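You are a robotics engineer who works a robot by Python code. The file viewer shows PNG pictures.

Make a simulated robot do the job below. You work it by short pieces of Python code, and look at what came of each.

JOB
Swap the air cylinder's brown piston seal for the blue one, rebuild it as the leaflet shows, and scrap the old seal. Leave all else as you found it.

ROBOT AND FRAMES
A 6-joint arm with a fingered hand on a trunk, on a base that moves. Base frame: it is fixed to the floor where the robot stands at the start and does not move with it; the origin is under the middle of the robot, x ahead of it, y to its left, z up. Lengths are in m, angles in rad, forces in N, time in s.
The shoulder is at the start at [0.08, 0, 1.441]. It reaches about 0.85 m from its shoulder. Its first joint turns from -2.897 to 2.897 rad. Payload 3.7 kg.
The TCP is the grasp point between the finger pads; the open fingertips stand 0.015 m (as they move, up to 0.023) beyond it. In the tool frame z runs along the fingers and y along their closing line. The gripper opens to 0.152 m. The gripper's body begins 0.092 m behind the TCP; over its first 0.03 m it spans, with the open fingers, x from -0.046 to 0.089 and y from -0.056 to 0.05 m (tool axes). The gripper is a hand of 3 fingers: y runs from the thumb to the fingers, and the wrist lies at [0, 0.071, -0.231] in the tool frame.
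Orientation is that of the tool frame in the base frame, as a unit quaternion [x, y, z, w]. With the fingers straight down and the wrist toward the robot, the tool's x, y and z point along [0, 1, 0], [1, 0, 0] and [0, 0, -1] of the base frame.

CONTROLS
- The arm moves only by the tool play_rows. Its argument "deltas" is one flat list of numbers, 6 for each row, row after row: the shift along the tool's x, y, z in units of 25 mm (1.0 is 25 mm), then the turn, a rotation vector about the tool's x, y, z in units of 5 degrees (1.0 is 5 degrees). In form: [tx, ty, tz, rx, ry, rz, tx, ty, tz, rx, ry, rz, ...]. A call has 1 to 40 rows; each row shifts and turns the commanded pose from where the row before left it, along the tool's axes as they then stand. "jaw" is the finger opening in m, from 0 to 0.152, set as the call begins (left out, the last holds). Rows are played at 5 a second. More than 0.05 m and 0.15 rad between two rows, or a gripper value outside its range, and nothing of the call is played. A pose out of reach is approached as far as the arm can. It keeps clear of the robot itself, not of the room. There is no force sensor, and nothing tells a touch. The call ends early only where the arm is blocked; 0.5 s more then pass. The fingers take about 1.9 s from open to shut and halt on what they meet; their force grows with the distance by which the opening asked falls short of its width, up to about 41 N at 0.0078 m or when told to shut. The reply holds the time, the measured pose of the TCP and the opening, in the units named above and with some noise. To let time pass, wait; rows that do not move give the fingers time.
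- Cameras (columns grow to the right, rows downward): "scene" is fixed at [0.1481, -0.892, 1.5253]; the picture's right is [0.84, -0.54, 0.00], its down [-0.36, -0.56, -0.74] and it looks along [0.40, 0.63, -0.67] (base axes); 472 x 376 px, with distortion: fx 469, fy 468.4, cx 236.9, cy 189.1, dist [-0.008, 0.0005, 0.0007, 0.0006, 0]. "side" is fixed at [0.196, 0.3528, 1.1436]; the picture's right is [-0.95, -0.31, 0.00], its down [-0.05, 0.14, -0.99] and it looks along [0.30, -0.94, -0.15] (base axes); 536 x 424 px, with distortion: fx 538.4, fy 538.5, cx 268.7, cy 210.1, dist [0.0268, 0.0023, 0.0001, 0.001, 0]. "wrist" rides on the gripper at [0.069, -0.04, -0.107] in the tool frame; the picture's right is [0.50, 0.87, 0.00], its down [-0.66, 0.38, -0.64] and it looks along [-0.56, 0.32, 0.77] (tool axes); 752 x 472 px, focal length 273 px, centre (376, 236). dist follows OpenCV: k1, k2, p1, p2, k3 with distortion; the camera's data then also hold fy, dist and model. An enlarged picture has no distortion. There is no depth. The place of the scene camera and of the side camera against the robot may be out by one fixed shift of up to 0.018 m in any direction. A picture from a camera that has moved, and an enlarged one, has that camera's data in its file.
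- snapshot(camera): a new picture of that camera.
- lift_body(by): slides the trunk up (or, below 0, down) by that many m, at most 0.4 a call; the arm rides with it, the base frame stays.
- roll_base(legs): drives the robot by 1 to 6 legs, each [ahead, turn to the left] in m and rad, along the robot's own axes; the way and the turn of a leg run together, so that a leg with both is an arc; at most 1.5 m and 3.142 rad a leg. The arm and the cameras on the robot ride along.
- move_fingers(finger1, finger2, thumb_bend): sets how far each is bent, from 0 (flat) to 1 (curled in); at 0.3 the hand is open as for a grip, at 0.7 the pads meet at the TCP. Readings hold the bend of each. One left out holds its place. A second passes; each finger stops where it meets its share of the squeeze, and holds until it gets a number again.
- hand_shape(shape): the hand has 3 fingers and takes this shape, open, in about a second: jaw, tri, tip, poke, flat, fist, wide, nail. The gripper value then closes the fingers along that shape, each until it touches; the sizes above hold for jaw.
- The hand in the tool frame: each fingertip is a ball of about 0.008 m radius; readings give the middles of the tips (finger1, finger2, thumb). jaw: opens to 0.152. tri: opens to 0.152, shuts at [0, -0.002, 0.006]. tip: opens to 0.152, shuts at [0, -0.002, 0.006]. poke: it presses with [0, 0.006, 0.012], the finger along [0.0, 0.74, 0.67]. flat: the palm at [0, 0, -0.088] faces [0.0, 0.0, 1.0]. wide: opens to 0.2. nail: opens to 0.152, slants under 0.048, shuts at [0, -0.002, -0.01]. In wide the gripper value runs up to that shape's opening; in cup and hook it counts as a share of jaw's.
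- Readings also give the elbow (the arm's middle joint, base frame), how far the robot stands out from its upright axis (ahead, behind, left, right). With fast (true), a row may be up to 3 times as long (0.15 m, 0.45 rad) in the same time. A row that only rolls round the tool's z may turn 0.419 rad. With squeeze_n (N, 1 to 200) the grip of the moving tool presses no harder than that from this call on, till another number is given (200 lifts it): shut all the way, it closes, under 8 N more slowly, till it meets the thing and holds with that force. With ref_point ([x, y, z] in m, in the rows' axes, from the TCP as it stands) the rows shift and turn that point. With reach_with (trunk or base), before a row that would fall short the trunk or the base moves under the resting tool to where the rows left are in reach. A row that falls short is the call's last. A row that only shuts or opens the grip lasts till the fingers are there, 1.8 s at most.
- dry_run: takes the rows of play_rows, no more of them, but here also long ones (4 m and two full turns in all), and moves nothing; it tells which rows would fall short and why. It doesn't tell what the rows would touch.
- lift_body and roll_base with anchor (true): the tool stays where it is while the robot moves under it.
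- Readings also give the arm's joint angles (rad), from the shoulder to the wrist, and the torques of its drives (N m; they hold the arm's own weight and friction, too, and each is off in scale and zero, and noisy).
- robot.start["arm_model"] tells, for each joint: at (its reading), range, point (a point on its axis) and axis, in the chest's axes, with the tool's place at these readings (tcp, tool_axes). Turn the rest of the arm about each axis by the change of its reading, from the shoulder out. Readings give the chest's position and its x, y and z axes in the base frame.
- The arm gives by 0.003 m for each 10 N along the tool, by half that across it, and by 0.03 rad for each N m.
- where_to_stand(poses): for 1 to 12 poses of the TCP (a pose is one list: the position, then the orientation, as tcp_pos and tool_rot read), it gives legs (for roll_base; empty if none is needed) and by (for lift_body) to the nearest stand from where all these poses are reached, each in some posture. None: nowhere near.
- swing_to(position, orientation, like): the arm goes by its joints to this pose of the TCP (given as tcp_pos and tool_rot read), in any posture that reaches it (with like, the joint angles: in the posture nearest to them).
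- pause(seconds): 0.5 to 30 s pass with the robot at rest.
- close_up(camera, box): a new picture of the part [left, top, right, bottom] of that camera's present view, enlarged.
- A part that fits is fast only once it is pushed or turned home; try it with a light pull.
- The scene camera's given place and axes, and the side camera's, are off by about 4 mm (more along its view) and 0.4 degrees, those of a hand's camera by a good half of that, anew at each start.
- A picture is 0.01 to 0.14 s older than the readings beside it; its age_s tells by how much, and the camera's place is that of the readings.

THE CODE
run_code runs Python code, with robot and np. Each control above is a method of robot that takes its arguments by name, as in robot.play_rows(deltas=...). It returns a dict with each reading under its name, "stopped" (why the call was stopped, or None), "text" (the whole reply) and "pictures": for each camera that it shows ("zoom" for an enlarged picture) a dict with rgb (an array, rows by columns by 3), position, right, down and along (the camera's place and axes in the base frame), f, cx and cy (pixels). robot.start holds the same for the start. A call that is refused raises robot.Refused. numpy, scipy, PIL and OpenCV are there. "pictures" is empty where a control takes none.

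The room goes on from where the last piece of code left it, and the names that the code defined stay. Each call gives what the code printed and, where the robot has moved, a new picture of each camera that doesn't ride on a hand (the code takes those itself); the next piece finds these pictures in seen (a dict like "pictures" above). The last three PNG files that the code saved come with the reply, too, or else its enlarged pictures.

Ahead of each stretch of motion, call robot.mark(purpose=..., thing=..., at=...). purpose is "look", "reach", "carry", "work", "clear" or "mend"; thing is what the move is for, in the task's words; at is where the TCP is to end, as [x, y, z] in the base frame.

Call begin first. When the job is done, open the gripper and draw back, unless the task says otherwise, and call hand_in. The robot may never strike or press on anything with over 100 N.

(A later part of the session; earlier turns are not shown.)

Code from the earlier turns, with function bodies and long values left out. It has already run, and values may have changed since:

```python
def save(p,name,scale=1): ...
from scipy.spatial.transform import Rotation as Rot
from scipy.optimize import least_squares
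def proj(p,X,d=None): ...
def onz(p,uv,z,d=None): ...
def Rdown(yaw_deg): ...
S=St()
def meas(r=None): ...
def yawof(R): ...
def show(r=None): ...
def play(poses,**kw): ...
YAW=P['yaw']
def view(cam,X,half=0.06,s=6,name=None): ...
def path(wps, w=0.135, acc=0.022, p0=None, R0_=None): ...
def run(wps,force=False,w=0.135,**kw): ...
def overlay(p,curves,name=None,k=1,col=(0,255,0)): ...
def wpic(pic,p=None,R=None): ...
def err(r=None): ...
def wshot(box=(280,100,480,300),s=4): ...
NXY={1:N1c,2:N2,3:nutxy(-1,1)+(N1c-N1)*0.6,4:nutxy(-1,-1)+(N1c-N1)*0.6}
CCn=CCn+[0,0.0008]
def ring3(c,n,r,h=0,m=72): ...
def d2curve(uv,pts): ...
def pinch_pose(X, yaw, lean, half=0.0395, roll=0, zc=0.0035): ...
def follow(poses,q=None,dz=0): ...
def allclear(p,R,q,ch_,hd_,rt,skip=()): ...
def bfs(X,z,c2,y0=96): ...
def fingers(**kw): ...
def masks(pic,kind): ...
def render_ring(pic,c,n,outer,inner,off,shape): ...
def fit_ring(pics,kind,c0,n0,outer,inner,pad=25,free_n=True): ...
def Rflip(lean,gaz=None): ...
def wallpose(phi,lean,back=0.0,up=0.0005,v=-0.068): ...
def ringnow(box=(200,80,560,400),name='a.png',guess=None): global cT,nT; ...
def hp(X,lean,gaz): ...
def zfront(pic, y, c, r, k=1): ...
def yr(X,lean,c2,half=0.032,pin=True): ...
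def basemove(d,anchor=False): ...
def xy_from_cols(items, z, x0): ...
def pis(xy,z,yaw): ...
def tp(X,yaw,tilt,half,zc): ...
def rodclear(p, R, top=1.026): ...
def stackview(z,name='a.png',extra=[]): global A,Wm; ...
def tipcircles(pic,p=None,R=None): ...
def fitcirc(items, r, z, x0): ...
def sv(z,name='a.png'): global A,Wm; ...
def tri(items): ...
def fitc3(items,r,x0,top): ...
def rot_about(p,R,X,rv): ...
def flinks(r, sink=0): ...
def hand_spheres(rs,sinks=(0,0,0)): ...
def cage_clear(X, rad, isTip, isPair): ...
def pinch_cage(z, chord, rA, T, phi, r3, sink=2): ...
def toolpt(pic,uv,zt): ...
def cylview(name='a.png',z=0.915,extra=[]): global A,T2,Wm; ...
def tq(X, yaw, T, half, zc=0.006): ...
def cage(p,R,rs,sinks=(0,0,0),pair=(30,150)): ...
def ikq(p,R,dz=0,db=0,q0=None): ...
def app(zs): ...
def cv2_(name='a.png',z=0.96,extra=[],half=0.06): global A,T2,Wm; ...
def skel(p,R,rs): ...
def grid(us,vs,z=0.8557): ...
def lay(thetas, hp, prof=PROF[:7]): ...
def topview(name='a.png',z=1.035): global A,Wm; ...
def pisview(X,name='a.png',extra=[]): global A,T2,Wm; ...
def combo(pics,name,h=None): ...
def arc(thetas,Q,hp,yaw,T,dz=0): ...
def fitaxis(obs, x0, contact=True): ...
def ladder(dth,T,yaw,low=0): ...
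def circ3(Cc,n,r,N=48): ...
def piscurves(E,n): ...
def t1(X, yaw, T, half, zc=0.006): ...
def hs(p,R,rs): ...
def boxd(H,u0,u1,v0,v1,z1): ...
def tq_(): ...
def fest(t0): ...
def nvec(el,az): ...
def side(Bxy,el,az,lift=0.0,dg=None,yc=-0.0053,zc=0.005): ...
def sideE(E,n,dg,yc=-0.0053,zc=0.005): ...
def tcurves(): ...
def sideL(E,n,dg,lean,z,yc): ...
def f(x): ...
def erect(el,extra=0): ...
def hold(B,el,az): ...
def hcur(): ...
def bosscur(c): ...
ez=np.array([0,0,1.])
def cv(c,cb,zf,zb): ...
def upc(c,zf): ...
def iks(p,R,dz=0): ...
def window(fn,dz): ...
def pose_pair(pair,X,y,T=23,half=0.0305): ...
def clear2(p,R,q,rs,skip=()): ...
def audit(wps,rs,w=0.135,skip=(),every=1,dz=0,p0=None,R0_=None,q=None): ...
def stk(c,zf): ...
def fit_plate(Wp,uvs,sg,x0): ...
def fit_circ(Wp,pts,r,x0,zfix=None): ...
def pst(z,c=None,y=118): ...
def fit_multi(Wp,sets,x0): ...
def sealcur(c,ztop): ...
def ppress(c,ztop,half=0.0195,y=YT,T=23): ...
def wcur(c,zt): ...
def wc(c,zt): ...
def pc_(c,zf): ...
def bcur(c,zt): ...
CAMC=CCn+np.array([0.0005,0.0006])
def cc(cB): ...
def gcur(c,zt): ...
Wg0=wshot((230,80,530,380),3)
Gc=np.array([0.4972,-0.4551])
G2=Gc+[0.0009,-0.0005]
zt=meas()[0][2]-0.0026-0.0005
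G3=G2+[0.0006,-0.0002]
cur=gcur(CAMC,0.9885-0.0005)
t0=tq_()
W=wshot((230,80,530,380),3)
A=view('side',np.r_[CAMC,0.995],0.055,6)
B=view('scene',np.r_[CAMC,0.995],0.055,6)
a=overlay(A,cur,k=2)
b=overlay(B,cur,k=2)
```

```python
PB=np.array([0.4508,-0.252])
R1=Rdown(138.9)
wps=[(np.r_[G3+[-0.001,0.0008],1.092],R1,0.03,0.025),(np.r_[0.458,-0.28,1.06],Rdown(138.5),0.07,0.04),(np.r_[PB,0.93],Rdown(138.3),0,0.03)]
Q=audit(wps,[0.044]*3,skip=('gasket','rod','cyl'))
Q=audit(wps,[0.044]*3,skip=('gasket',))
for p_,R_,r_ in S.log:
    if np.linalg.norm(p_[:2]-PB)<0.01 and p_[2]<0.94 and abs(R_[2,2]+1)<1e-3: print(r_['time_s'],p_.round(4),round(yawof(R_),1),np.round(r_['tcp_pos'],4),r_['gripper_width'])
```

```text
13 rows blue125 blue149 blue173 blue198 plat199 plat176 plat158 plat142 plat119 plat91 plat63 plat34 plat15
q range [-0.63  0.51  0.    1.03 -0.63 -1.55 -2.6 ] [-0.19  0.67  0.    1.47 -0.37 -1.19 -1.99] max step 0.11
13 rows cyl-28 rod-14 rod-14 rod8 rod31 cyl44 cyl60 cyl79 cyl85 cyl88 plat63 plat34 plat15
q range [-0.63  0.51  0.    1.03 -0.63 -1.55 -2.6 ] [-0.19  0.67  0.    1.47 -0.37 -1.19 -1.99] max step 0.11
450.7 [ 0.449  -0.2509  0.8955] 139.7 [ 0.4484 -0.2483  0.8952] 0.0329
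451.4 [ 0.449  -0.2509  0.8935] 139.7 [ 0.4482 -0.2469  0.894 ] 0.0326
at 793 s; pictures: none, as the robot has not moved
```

```python
robot.mark(purpose='clear',thing='upper red gasket',at=[G3[0],G3[1],1.092])
p1=np.r_[G3+[-0.0005,0.0005],0.9895]
wps=[(np.r_[G3+[-0.001,0.0008],1.10],R1,0.03,0.025),(np.r_[0.458,-0.28,1.06],Rdown(138.5),0.07,0.04),(np.r_[PB+[-0.0005,0.001],0.925],Rdown(138.3),0,0.03)]
pl=[(p1,R1),(p1,R1)]+path(wps,p0=p1,R0_=R1)
zs=[round(p[2],3) for p,_ in pl]; k=int(np.argmax(zs))+1; print(zs,k)
play(pl[:k],jaw=0.073)
robot.mark(purpose='reach',thing='top plate',at=[PB[0],PB[1],0.895])
play(pl[k:],jaw=0.050); show(); print(S.r['fingertips'])
W=wshot((230,60,530,360),3); A=view('side',np.r_[PB,0.9],0.07,6); B=view('scene',np.r_[CAMC,0.995],0.055,6)
save(W,'a.png'); combo([A,B],'b.png')
```

```text
[np.float64(0.99), np.float64(0.99), np.float64(1.009), np.float64(1.033), np.float64(1.056), np.float64(1.08), np.float64(1.094), np.float64(1.086), np.float64(1.078), np.float64(1.068), np.float64(1.05), np.float64(1.025), np.float64(0.998), np.float64(0.971), np.float64(0.943), np.float64(0.925)] 7
t 797.3 tcp [ 0.4509 -0.25    0.9241] yaw 138.3 err mm [ 0.6  1.  -0.9] deg [ 0.3  -0.12  0.01] w 0.051 bend [0.57, 0.57, 0.57] chest z 1.476 stop None
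[[0.0285, 0.0168, 0.0062], [-0.0295, 0.0176, 0.0061], [0.0004, -0.0328, 0.0056]]
at 797 s; pictures: scene, side, a.png, b.png
```

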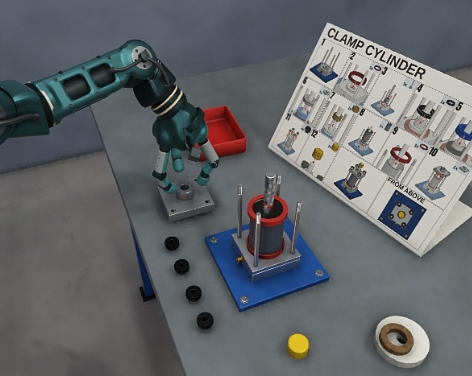

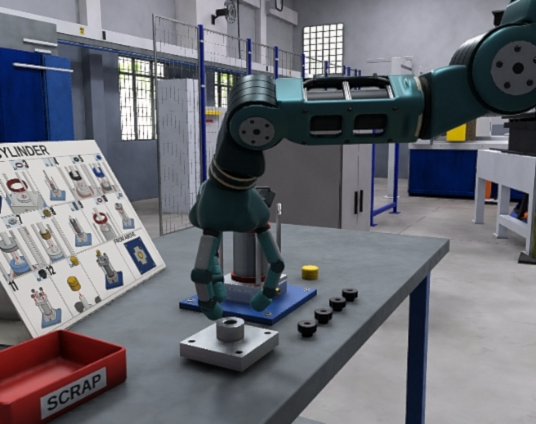

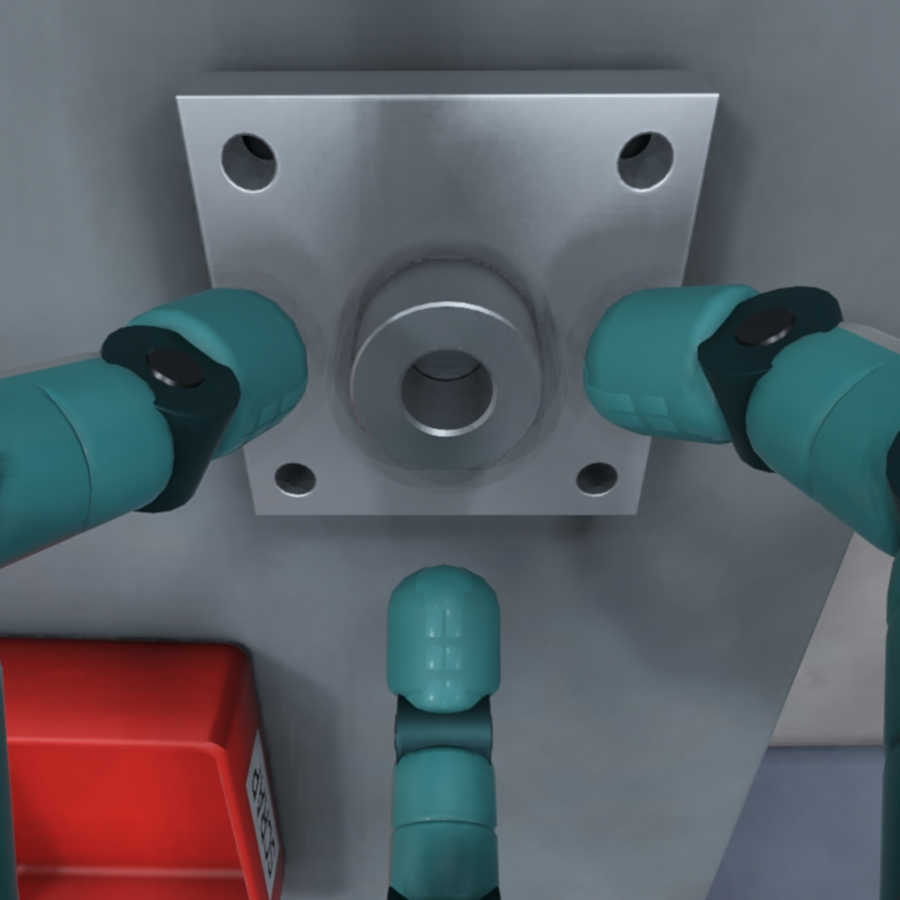

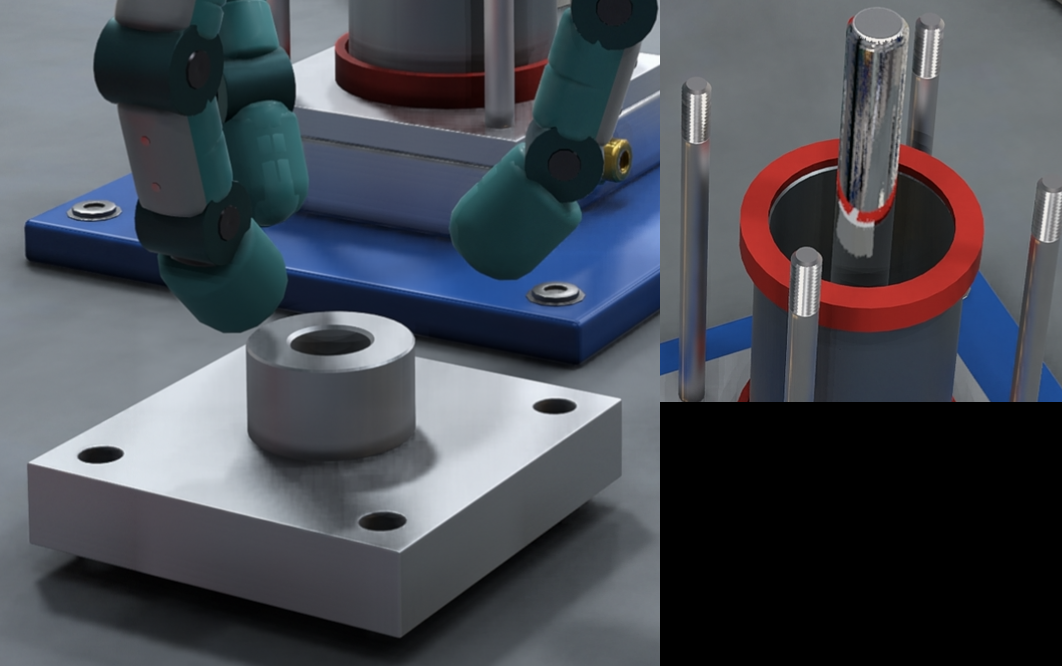

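```python
pm,Rm=meas()
uvs=np.array([[249,162],[645.5,161],[295,479.5],[596.5,479.5]],float)
sg=[(1,-1),(-1,-1),(1,1),(-1,1)]
x=fit_plate(wpic(W,pm,Rm),uvs,sg,[450,-250,880,-11.5])
x2=fit_plate(wpic(W,pm,S.R),uvs,sg,[450,-250,880,-11.5])
print(pm)
```

```text
plate [ 450.7 -247.5  878.8  -11.6] [ 0.1 -0.  -0.   0.1 -0.3  0.2  0.2 -0.3]
plate [ 450.7 -247.7  878.6  -11.6] [ 0.5 -0.2 -0.4 -0.1 -0.3  0.6  0.2 -0.1]
[ 0.4509 -0.25    0.9241]
at 797 s; pictures: none, as the robot has not moved
```

```python
PP=np.array([0.4502,-0.2490])
robot.mark(purpose='reach',thing='top plate',at=[PP[0],PP[1],0.8955])
run([(np.r_[PP,0.8955],Rdown(138.3),0,0.012)],jaw=0.046)
print(S.r['fingertips'])
W=wshot((230,30,530,330),3); A=view('side',np.r_[PB,0.89],0.06,6); combo([W,A],'a.png')
```

```text
t 798.3 tcp [ 0.4491 -0.2473  0.8957] yaw 138.3 err mm [-1.1  1.7  0.2] deg [ 0.3  -0.12  0.01] w 0.0437 bend [0.58, 0.58, 0.58] chest z 1.476 stop None
[[0.026, 0.0157, 0.0061], [-0.0268, 0.0145, 0.0061], [0.0005, -0.0314, 0.0073]]
at 798 s; pictures: scene, side, a.png
```

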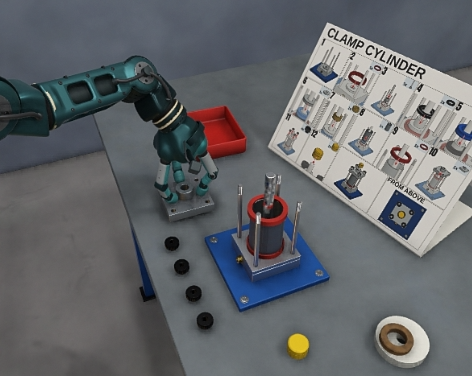

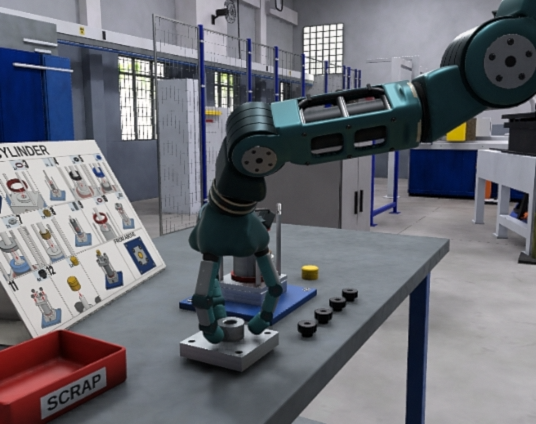

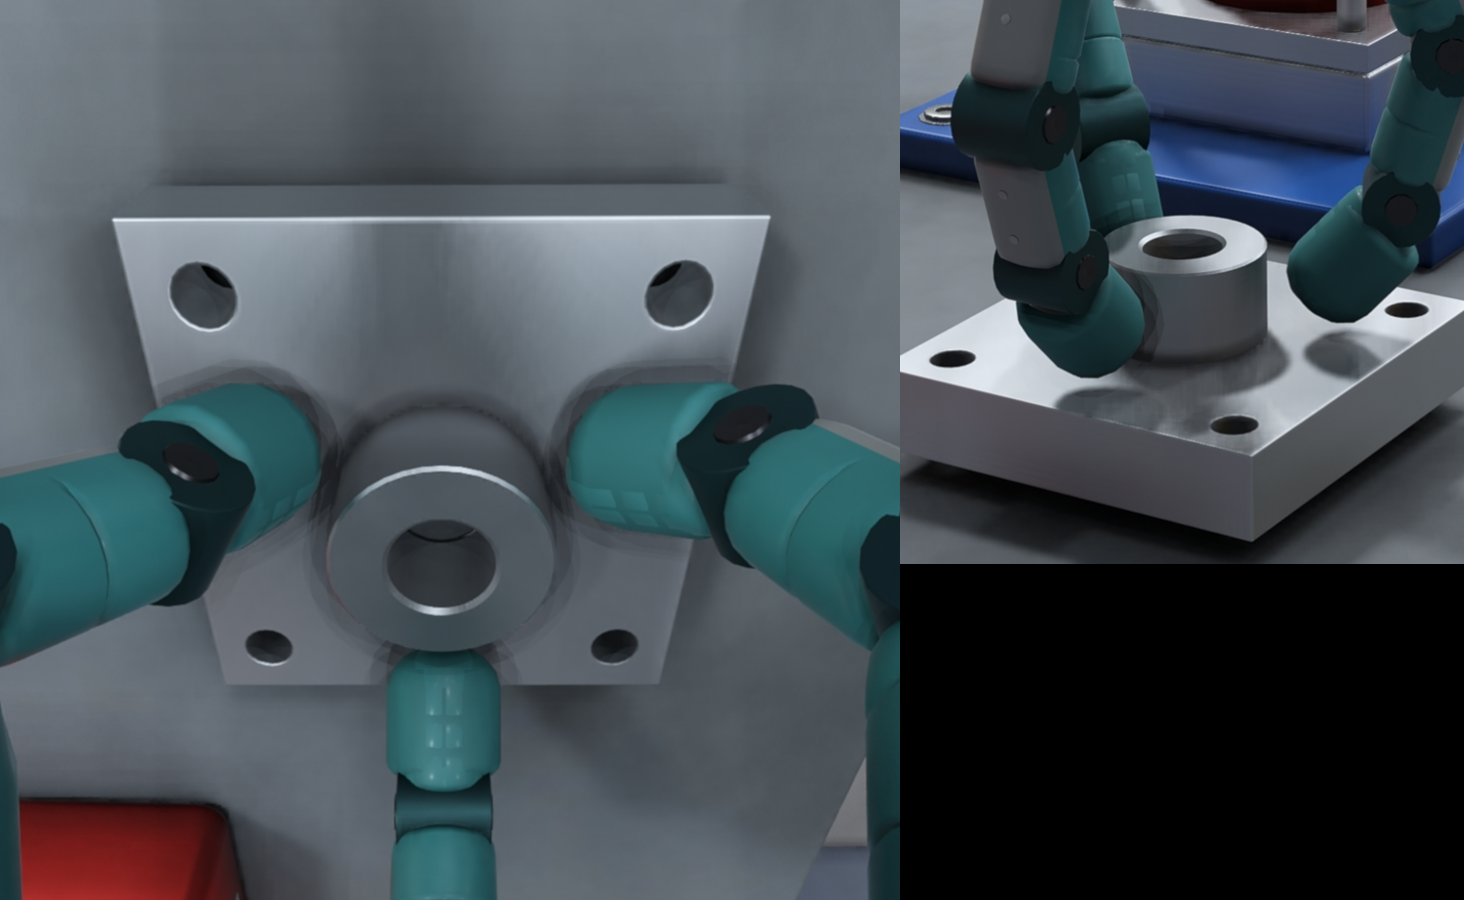

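```python
pm,Rm=meas()
x=fit_plate(wpic(W,pm,Rm),np.array([[203.5,296],[679,295],[269,647.5],[614.5,646.5]]),sg,[450,-250,880,-11.5]); print(pm)
S.p=S.p.copy(); play([(S.p+[0.0006,0,0],S.R)]*3,jaw=0.0,squeeze_n=25); show(); print(S.r['fingertips'])
robot.mark(purpose='carry',thing='top plate',at=[0.498,-0.456,1.022])
run([(S.p+[0,0,0.025],S.R,0,0.012)]); print(S.r['fingertips'])
W=wshot((230,30,530,330),3); A=view('side',np.r_[PB,0.91],0.07,6); combo([W,A],'a.png')
```

```text
plate [ 449.5 -247.3  879.4  -11.5] [ 0.4  0.2 -0.1 -0.4 -0.2  0.1 -0.1  0.2]
[ 0.4491 -0.2473  0.8957]
t 800.2 tcp [ 0.4503 -0.2481  0.8942] yaw 138.3 err mm [-0.5  0.9 -1.3] deg [ 0.41 -0.07  0.01] w 0.0302 bend [0.62, 0.63, 0.62] chest z 1.476 stop None
[[0.0209, 0.0115, 0.0054], [-0.0202, 0.0107, 0.0056], [0.0003, -0.0222, 0.0063]]
t 801.3 tcp [ 0.4509 -0.2492  0.9201] yaw 138.3 err mm [ 0.1 -0.2 -0.4] deg [ 0.45 -0.17  0.01] w 0.0301 bend [0.62, 0.63, 0.62] chest z 1.476 stop None
[[0.0209, 0.0115, 0.0054], [-0.0187, 0.0097, 0.0057], [0.0003, -0.0222, 0.0063]]
at 801 s; pictures: scene, side, a.png
```

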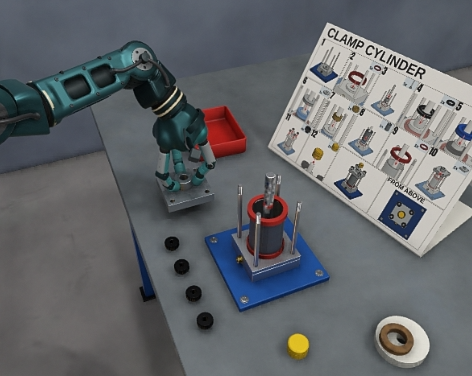

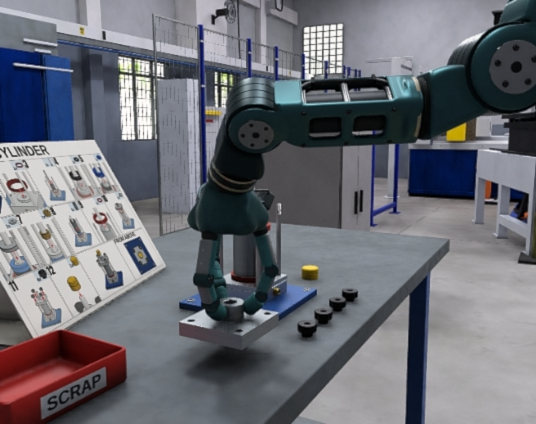

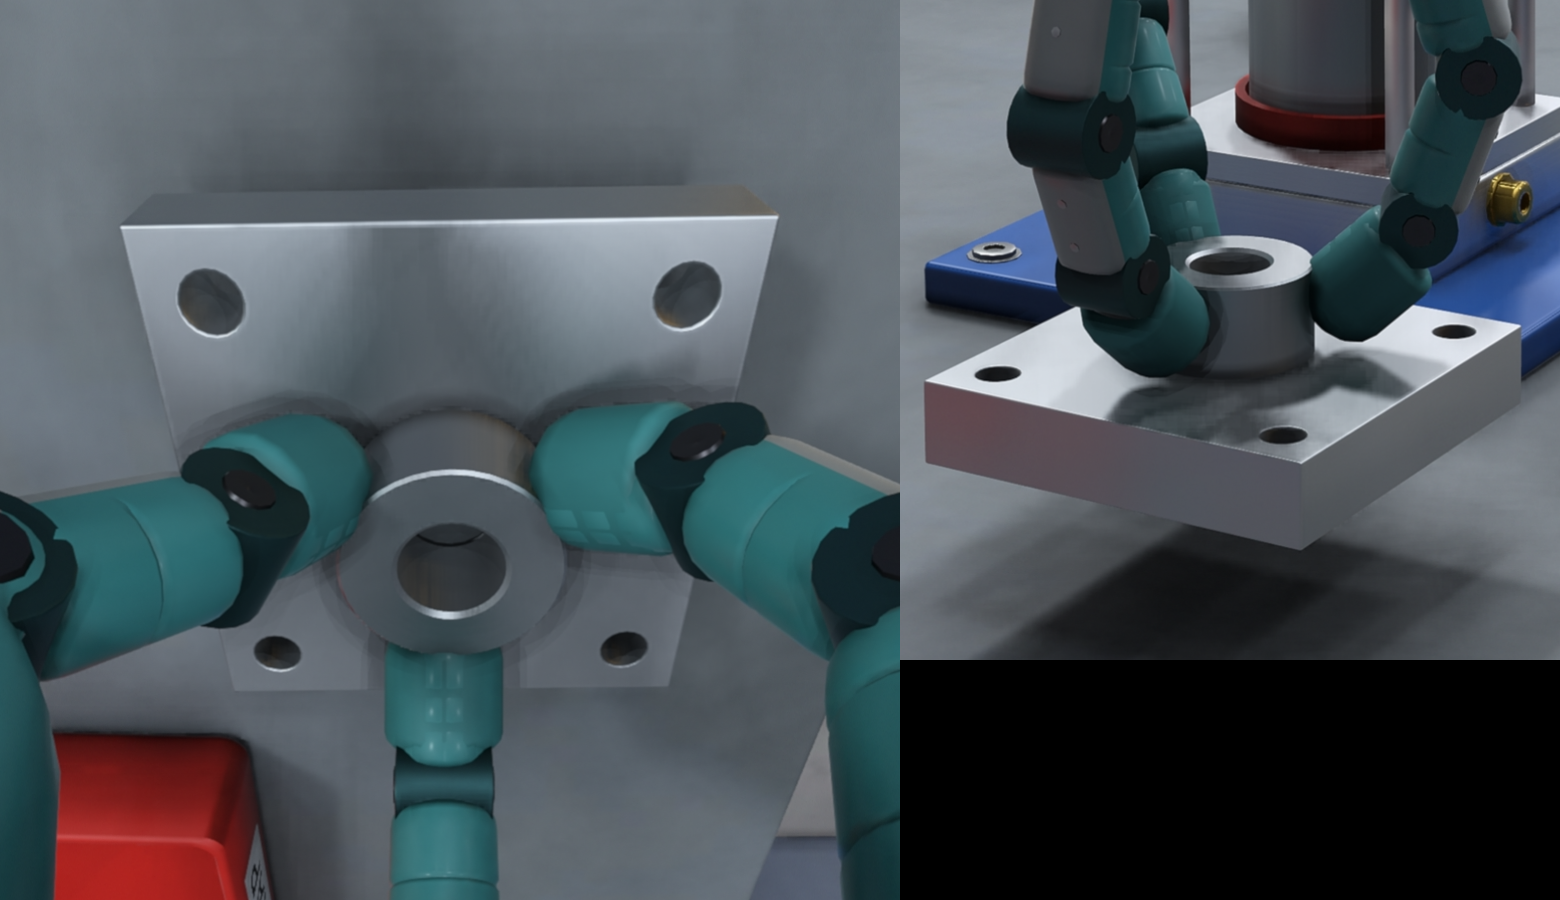

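```python
def plate_pose(W,pm,Rm,holes,corn,x0=None):
    Wp=wpic(W,pm,Rm)
    def f(x):
        Rp=Rot.from_rotvec(np.radians([x[4],x[5],0])).as_matrix()@Rot.from_euler('z',x[3],degrees=True).as_matrix()
        X=np.array([x[:3]/1000+Rp@[a*u,a*v,0] for a in (0.0346,x[6]/1000) for u,v in sg]); return (proj(Wp,X,None)-np.r_[holes,corn]).ravel()
    s=least_squares(f,np.r_[pm*1000+[0,0,-15],-11,0,0,45]); print('plate',s.x.round(2),np.round(s.fun,1)); return s.x
pm,Rm=meas()
xp=plate_pose(W,pm,Rm,np.array([[211,302.5],[687,295],[277.5,653.5],[624,650]]),np.array([[121,227],[778,216],[235,691],[668,686]]))
print('rel',(xp[:3]-pm*1000).round(1),yawof(Rm))
Wpl=W
wps=[(np.r_[0.452,-0.262,1.02],Rdown(138.6),0.05,0.03),(np.r_[0.468,-0.33,1.122],Rdown(139),0.05,0.03),(np.r_[0.4985,-0.4555,1.122],Rdown(139.6),0.012,0.025),(np.r_[0.4985,-0.4555,1.108],Rdown(139.6),0,0.012)]
Q=audit(wps,[0.024]*3,skip=('gasket','plate'))
for p,R in path(wps): print(p.round(3),end=' ')
```

```text
plate [ 4.5000e+02 -2.4855e+02  9.0463e+02 -1.0870e+01  4.2000e-01 -1.7000e-01
  4.5030e+01] [ 0.  -0.   0.3  0.2  0.2 -0.   0.4 -0.5 -0.2 -0.2 -0.4  0.3 -0.3  0.
  0.2  0.2]
rel [ -0.9   0.6 -15.5] 138.30980791956668
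14 rows cyl56 cyl69 cyl87 cyl93 cyl95 cyl97 cyl97 cyl94 cyl90 rod80 rod63 rod52 rod46 rod35
q range [-0.63  0.51  0.    1.08 -0.62 -1.66 -2.66] [-0.19  0.71  0.    1.56 -0.36 -1.26 -2.02] max step 0.12
[ 0.451 -0.252  0.941] [ 0.451 -0.255  0.97 ] [ 0.452 -0.261  0.998] [ 0.454 -0.27   1.025] [ 0.457 -0.283  1.051] [ 0.461 -0.298  1.075] [ 0.465 -0.316  1.097] [ 0.47  -0.337  1.113] [ 0.475 -0.361  1.12 ] [ 0.481 -0.384  1.122] [ 0.487 -0.407  1.122] [ 0.492 -0.431  1.122] [ 0.498 -0.452  1.119] [ 0.498 -0.456  1.108]
at 801 s; pictures: none, as the robot has not moved
```

```python
def logat(t): 
    return min(S.log,key=lambda l:abs(l[2]['time_s']-t))
for t,uv,rod in ((789.6,[[201,148],[682,146],[267,500],[619,497]],(445,503)),(791.0,[[139,260],[752,253],[241,641],[655,637]],(453,720)),(792.3,[[121,300],[790,294],[237,690],[674,686]],(458,808))):
    l=logat(t); p_,R_=meas(l[2]); Wp=wpic(Wg0,p_,R_)
    x=fit_plate(Wp,np.array(uv,float),sg,[497,-457,1020,-10.4]); print(' cmd',l[0].round(4),'meas',p_,'rod',onz(Wp,rod,x[2]/1000+0.0377).round(4))
```

```text
plate [ 497.1 -456.8 1018.5  -10.3] [ 0.9 -0.7 -0.7 -1.8  1.8  0.9 -2.1  2.4]
 cmd [ 0.4972 -0.4551  1.035 ] meas [ 0.4968 -0.4565  1.0336] rod [ 0.4969 -0.456   1.0562]
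plate [ 497.8 -456.  1019.7  -10.4] [ 0.9 -0.8 -0.9 -1.1  0.6  1.1 -0.6  1.7]
 cmd [ 0.4981 -0.4556  1.001 ] meas [ 0.4978 -0.4566  1.0008] rod [ 0.4973 -0.4563  1.0574]
plate [ 498.8 -456.8 1019.9  -10.4] [ 2.  -0.3 -1.1 -2.2 -0.8  1.8 -0.5  1.9]
 cmd [ 0.4987 -0.4558  0.991 ] meas [ 0.4998 -0.4574  0.9912] rod [ 0.499  -0.4574  1.0576]
at 801 s; pictures: none, as the robot has not moved
```

```python
PC=np.array([0.4985,-0.4557])
wps=[(np.r_[0.452,-0.262,1.02],Rdown(138.5),0.05,0.03),(np.r_[0.468,-0.33,1.124],Rdown(138.7),0.05,0.03),(np.r_[PC,1.124],Rdown(138.8),0.014,0.025),(np.r_[PC,1.104],Rdown(138.8),0,0.010)]
run(wps); print(S.r['fingertips'])
W=wshot((230,30,530,330),3); A=view('side',np.r_[CAMC,1.06],0.075,6); B=view('scene',np.r_[CAMC,1.06],0.075,6)
def pcur(c,zt,yaw=YAW):
    Rz=Rot.from_euler('z',yaw,degrees=True).as_matrix(); C=np.r_[c,zt]
    sq=np.array([[1,1,0],[1,-1,0],[-1,-1,0],[-1,1,0],[1,1,0]])*0.045@Rz.T
    return [C+sq,C+sq-[0,0,0.0173]]+[np.array([C+s_,C+s_-[0,0,0.0173]]) for s_ in sq[:4]]+[circ3(C+Rz@[0.0346*u,0.0346*v,0],ez,0.0045) for u,v in sg]+[circ3(C+[0,0,0.0197],ez,0.009)]
zt=meas()[0][2]-0.0155-0.001
cur=pcur(CAMC,zt); combo([overlay(A,cur,k=2),overlay(B,cur,k=2)],'a.png'); save(W,'b.png')
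```

```text
t 804.8 tcp [ 0.4973 -0.4569  1.1047] yaw 138.8 err mm [-1.2 -1.2  0.7] deg [ 0.06  0.15 -0.03] w 0.0301 bend [0.62, 0.63, 0.62] chest z 1.476 stop None
[[0.0209, 0.0115, 0.0054], [-0.0189, 0.0107, 0.0049], [0.0003, -0.0222, 0.0063]]
at 805 s; pictures: scene, side, a.png, b.png
```

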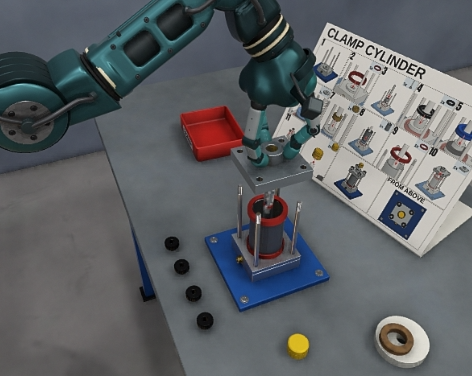

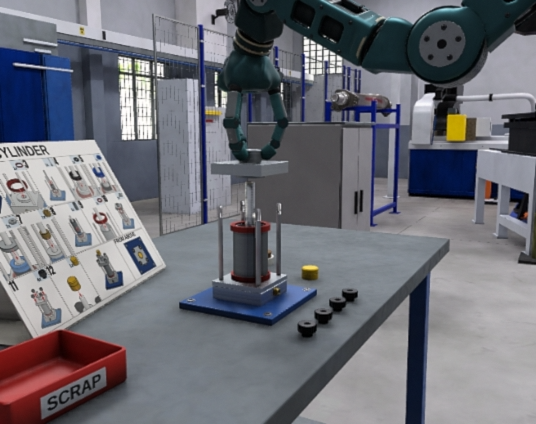

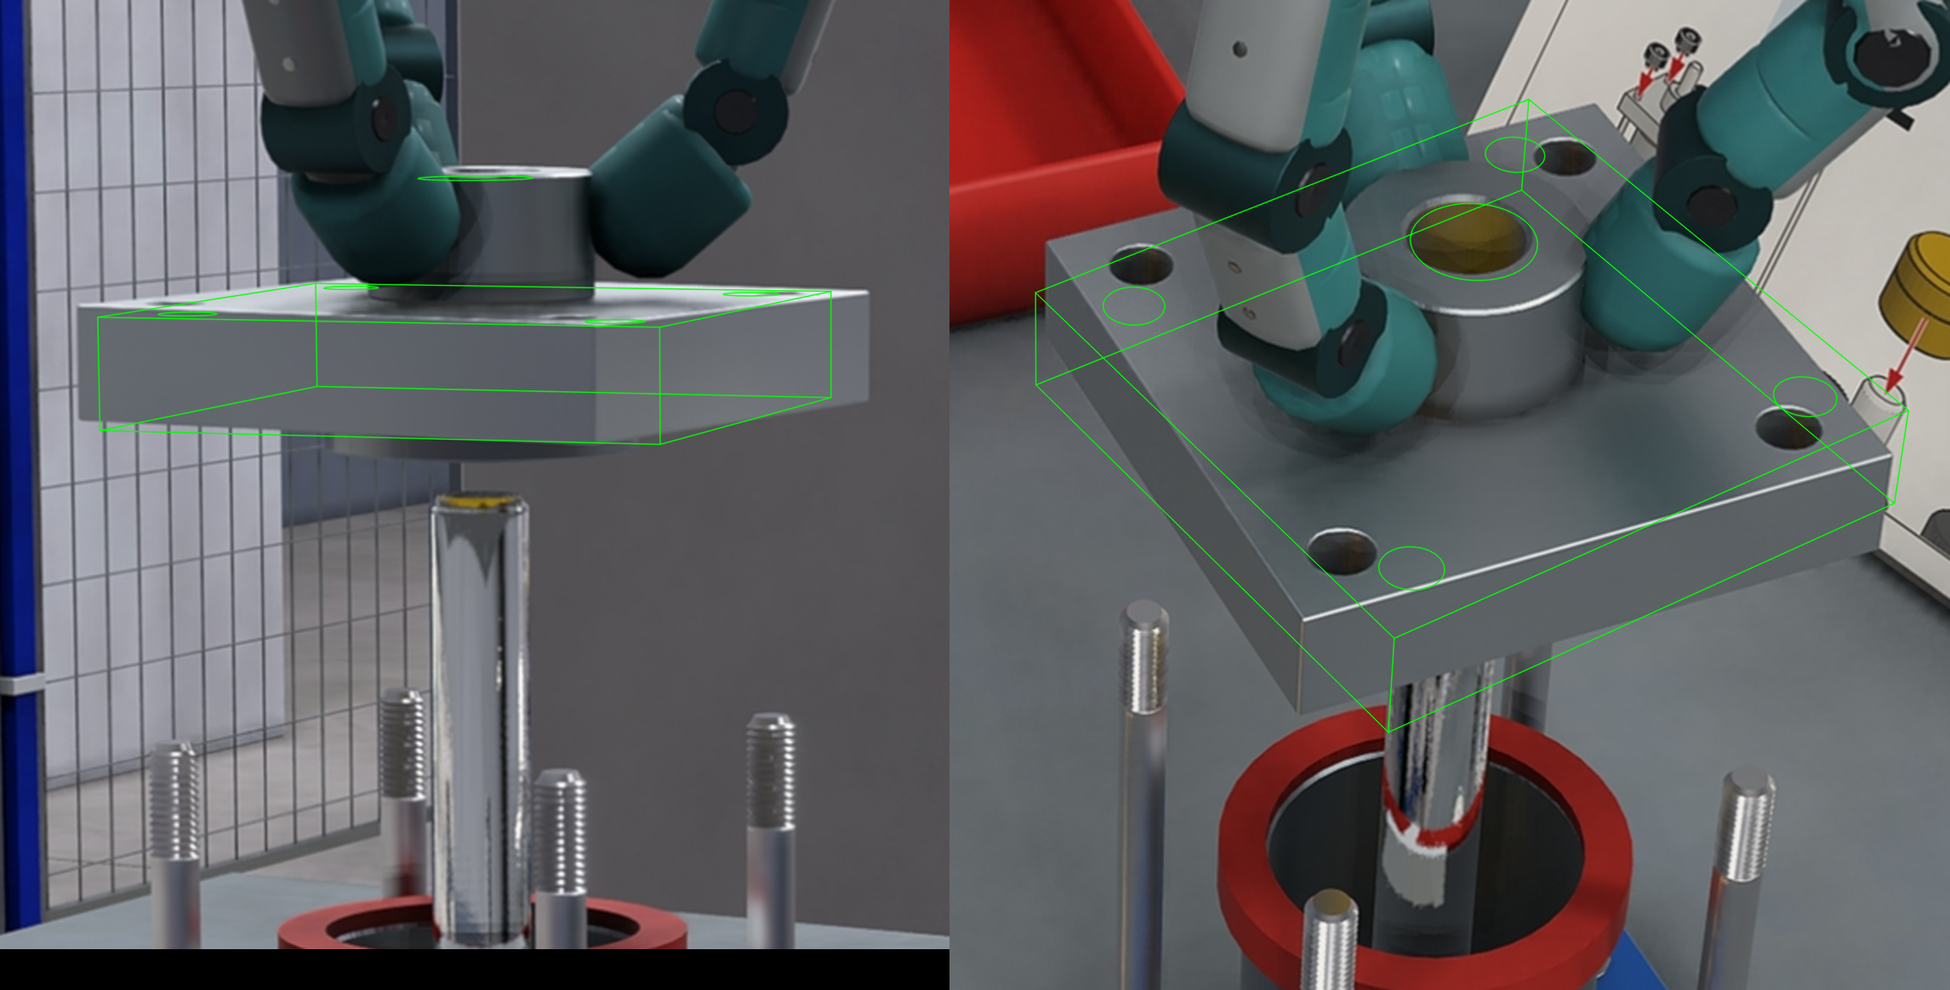

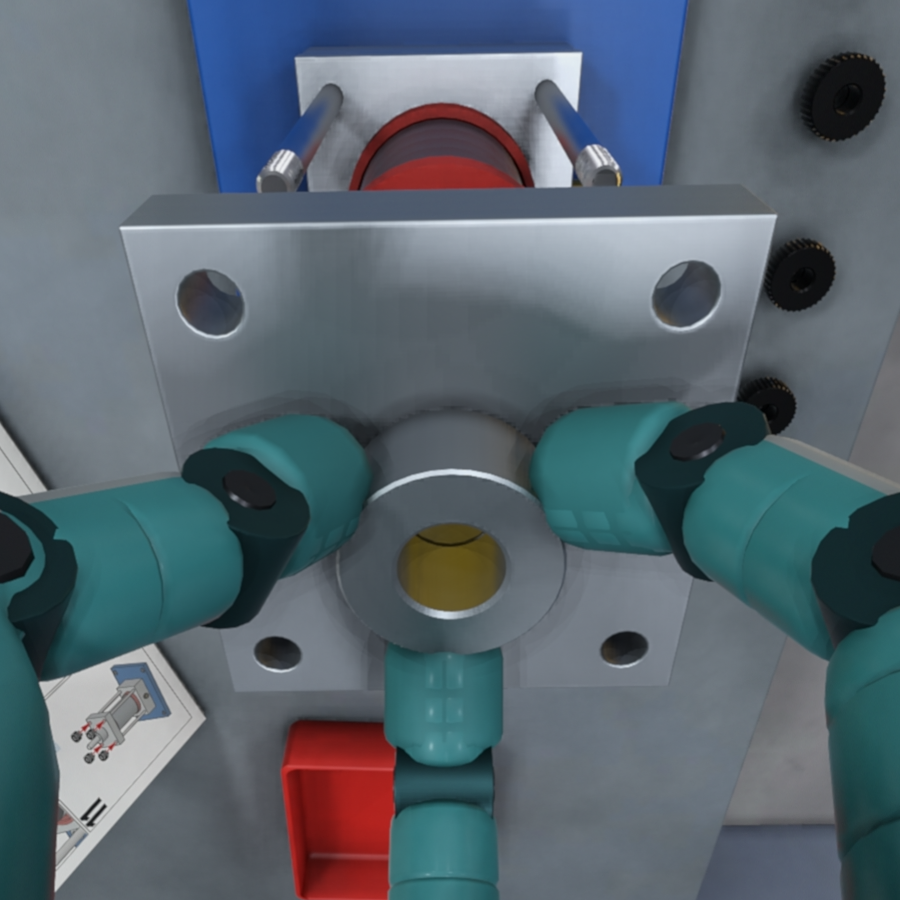

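```python
print(YAW)
zt=1.0888
cur=pcur(CAMC,zt,-10.37)+[circ3(np.r_[CAMC,1.056],ez,0.0078),circ3(np.r_[CAMC,zt+0.0197],ez,0.018)]+[circ3(np.r_[NXY[k]+CAMC-CCn,1.019],ez,0.004) for k in (1,2,3,4)]
overlay(A,cur,'a.png',k=3); overlay(B,cur,'b.png',k=3)
```

```text
-0.18104762434145763
at 805 s; pictures: a.png, b.png
```

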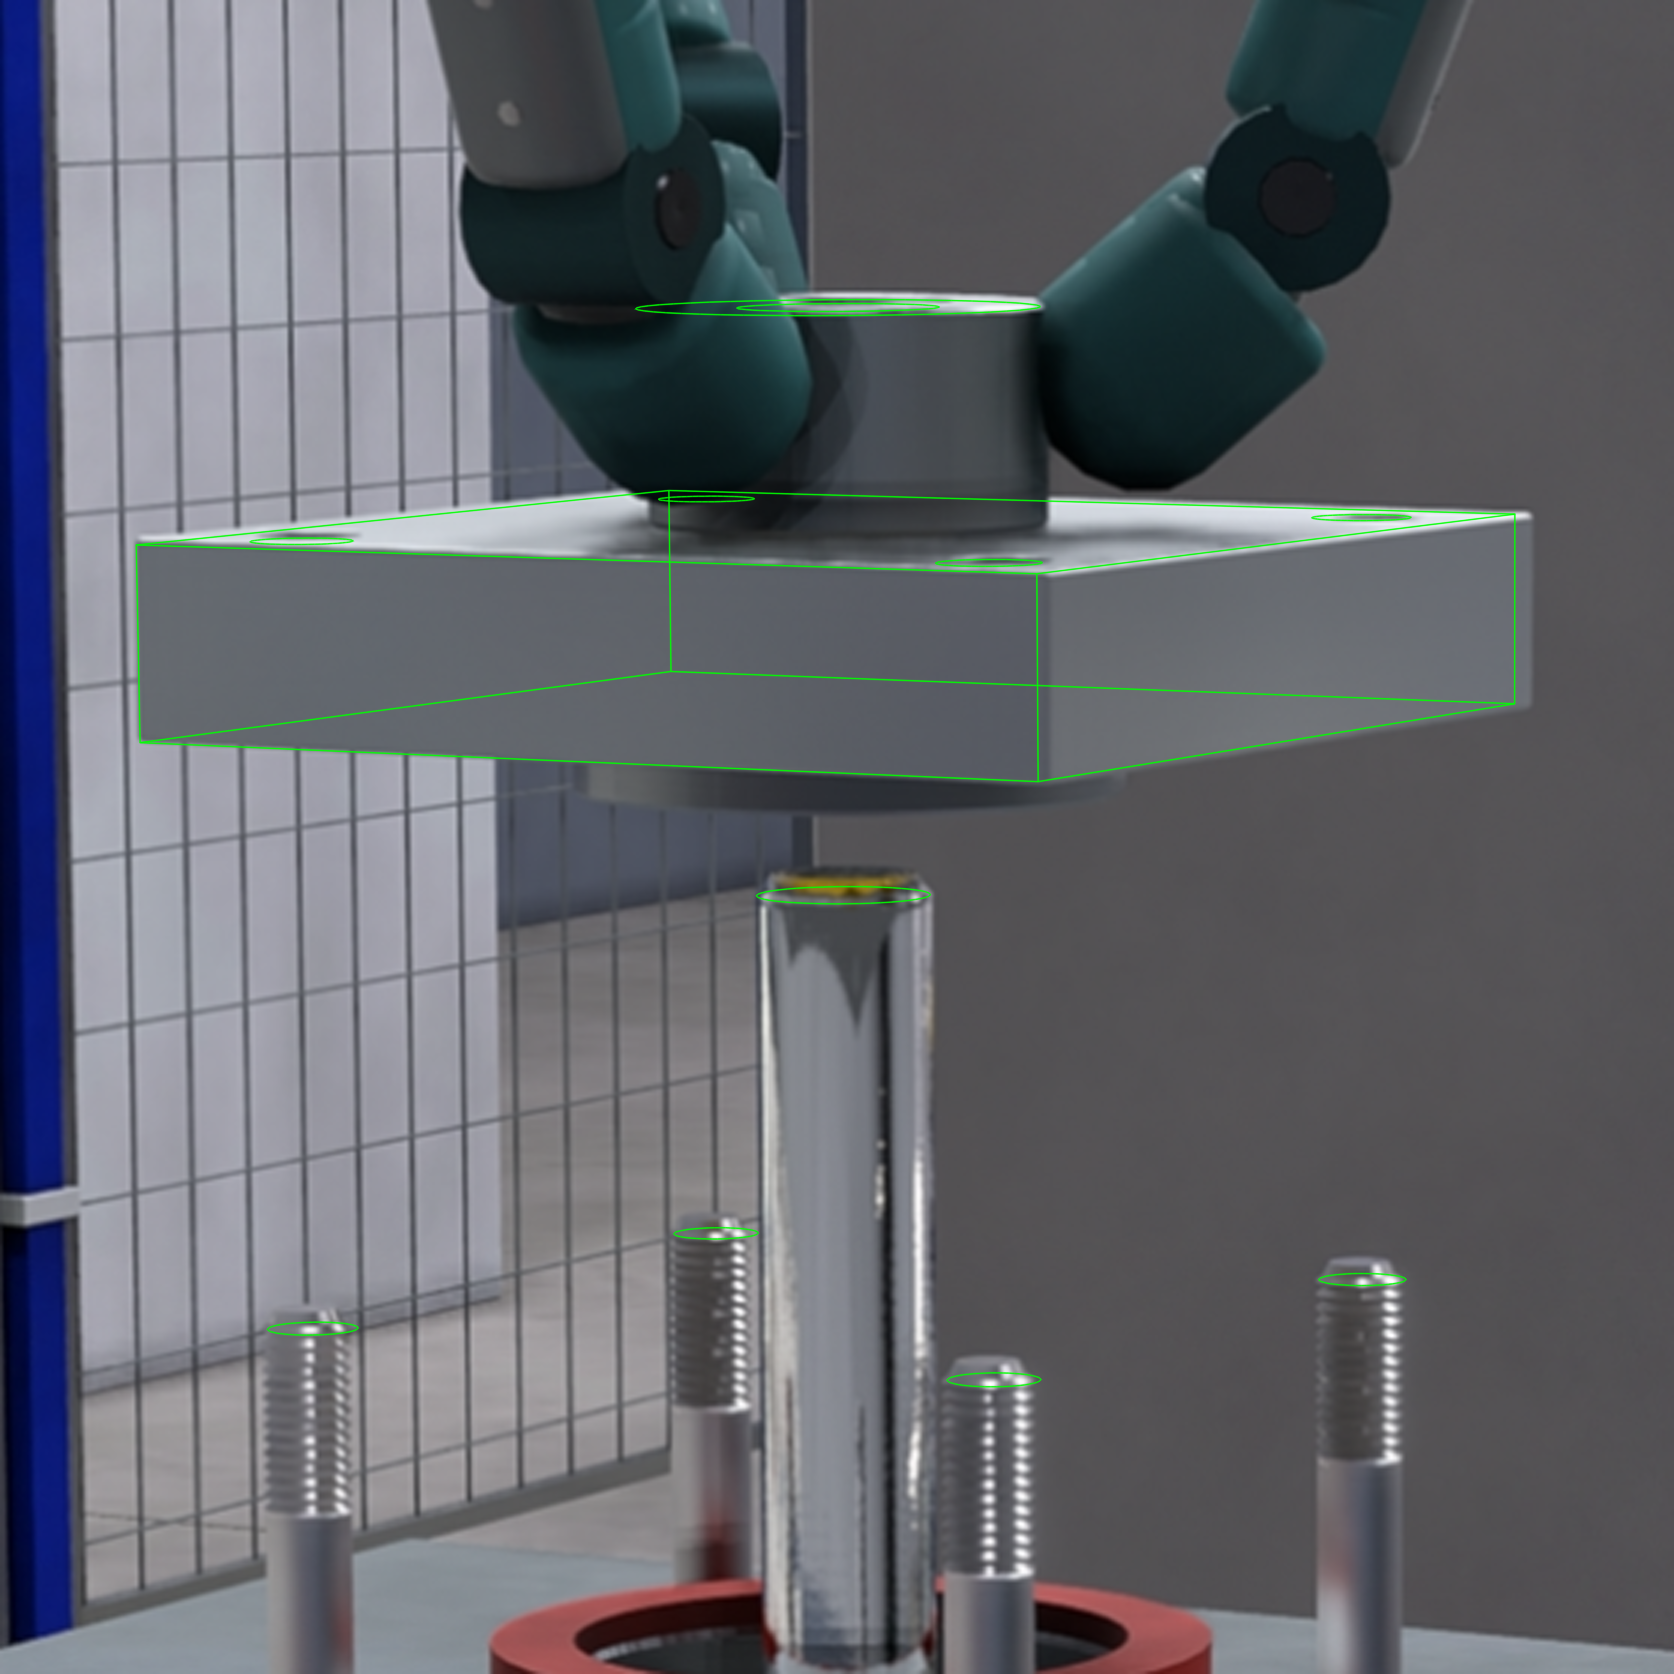

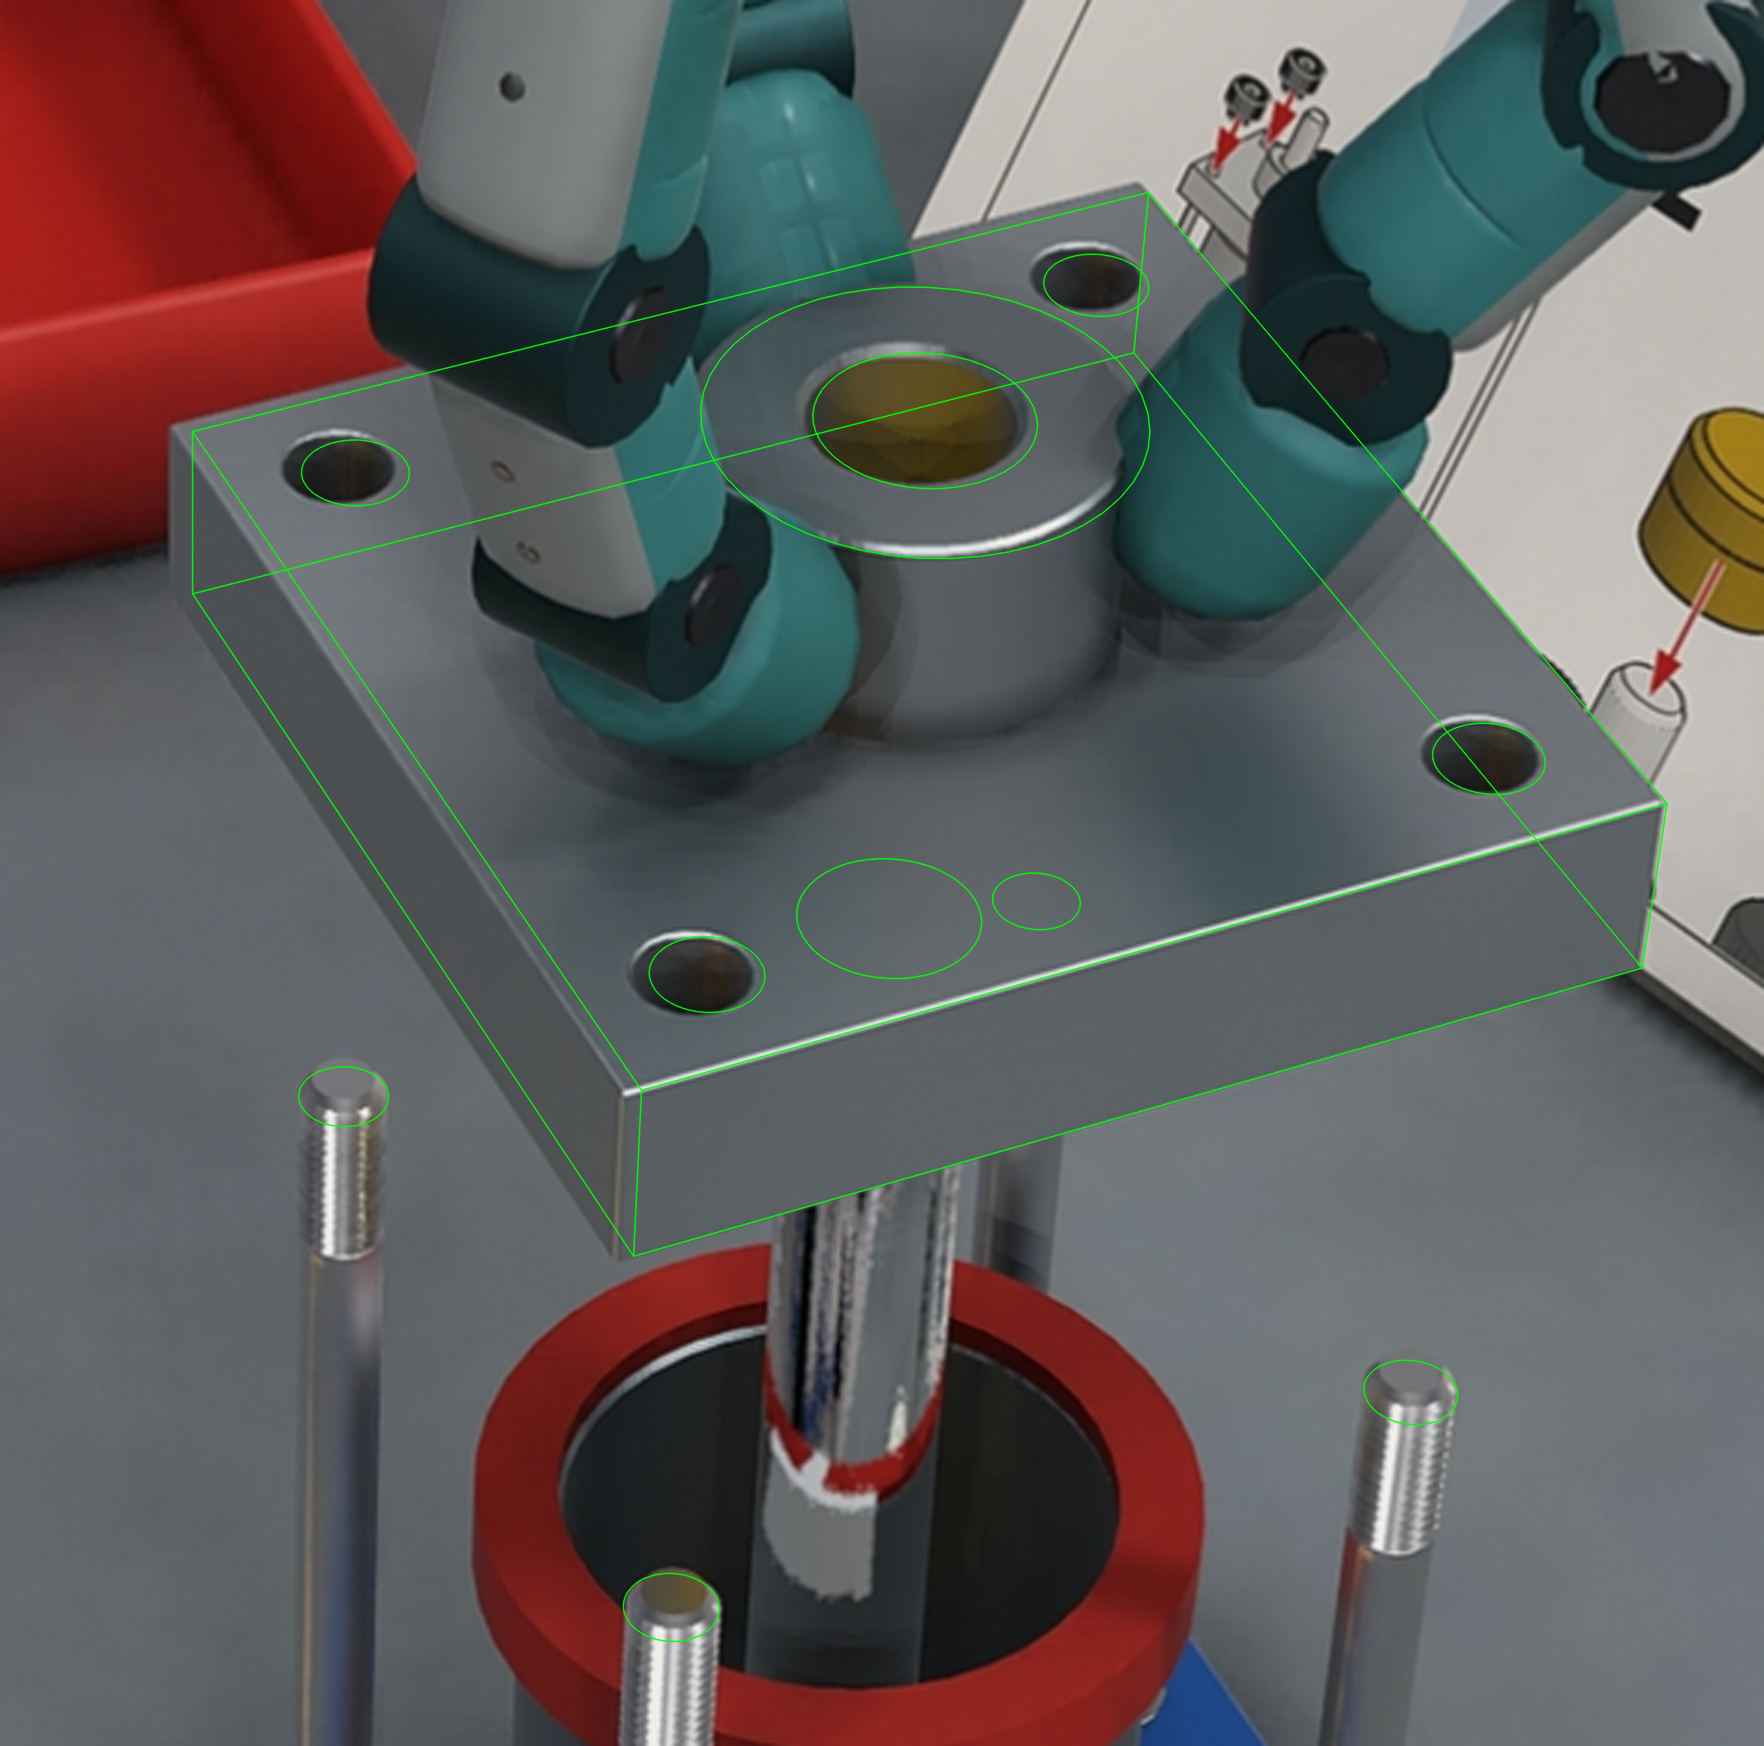

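```python
PC2=PC+[0.0007,-0.0001]
play([(np.r_[PC2,z],S.R) for z in (1.102,1.098,1.094,1.090,1.086)]); show()
if err()[2]<0.0025:
    play([(np.r_[PC2,z],S.R) for z in (1.079,1.070,1.062,1.056,1.052,1.049,1.046)]); show()
print(S.r['fingertips'])
W=wshot((230,30,530,330),3); A=view('side',np.r_[CAMC,1.02],0.075,6); B=view('scene',np.r_[CAMC,1.02],0.075,6)
zt=meas()[0][2]-0.0155-0.0005
cur=pcur(CAMC,zt,-10.37); combo([overlay(A,cur,k=2),overlay(B,cur,k=2)],'a.png'); save(W,'b.png')
```

```text
t 806.3 tcp [ 0.5    -0.4557  1.0871] yaw 138.8 err mm [0.8 0.1 1.1] deg [-0.09  0.21 -0.03] w 0.0301 bend [0.62, 0.63, 0.62] chest z 1.476 stop None
t 808.2 tcp [ 0.4999 -0.4581  1.0452] yaw 138.7 err mm [ 0.7 -2.3 -0.8] deg [ 0.06  0.15 -0.13] w 0.031 bend [0.62, 0.63, 0.62] chest z 1.476 stop None
[[0.0209, 0.0115, 0.0054], [-0.0189, 0.0107, 0.0049], [0.0003, -0.0222, 0.0063]]
at 808 s; pictures: scene, side, a.png, b.png
```

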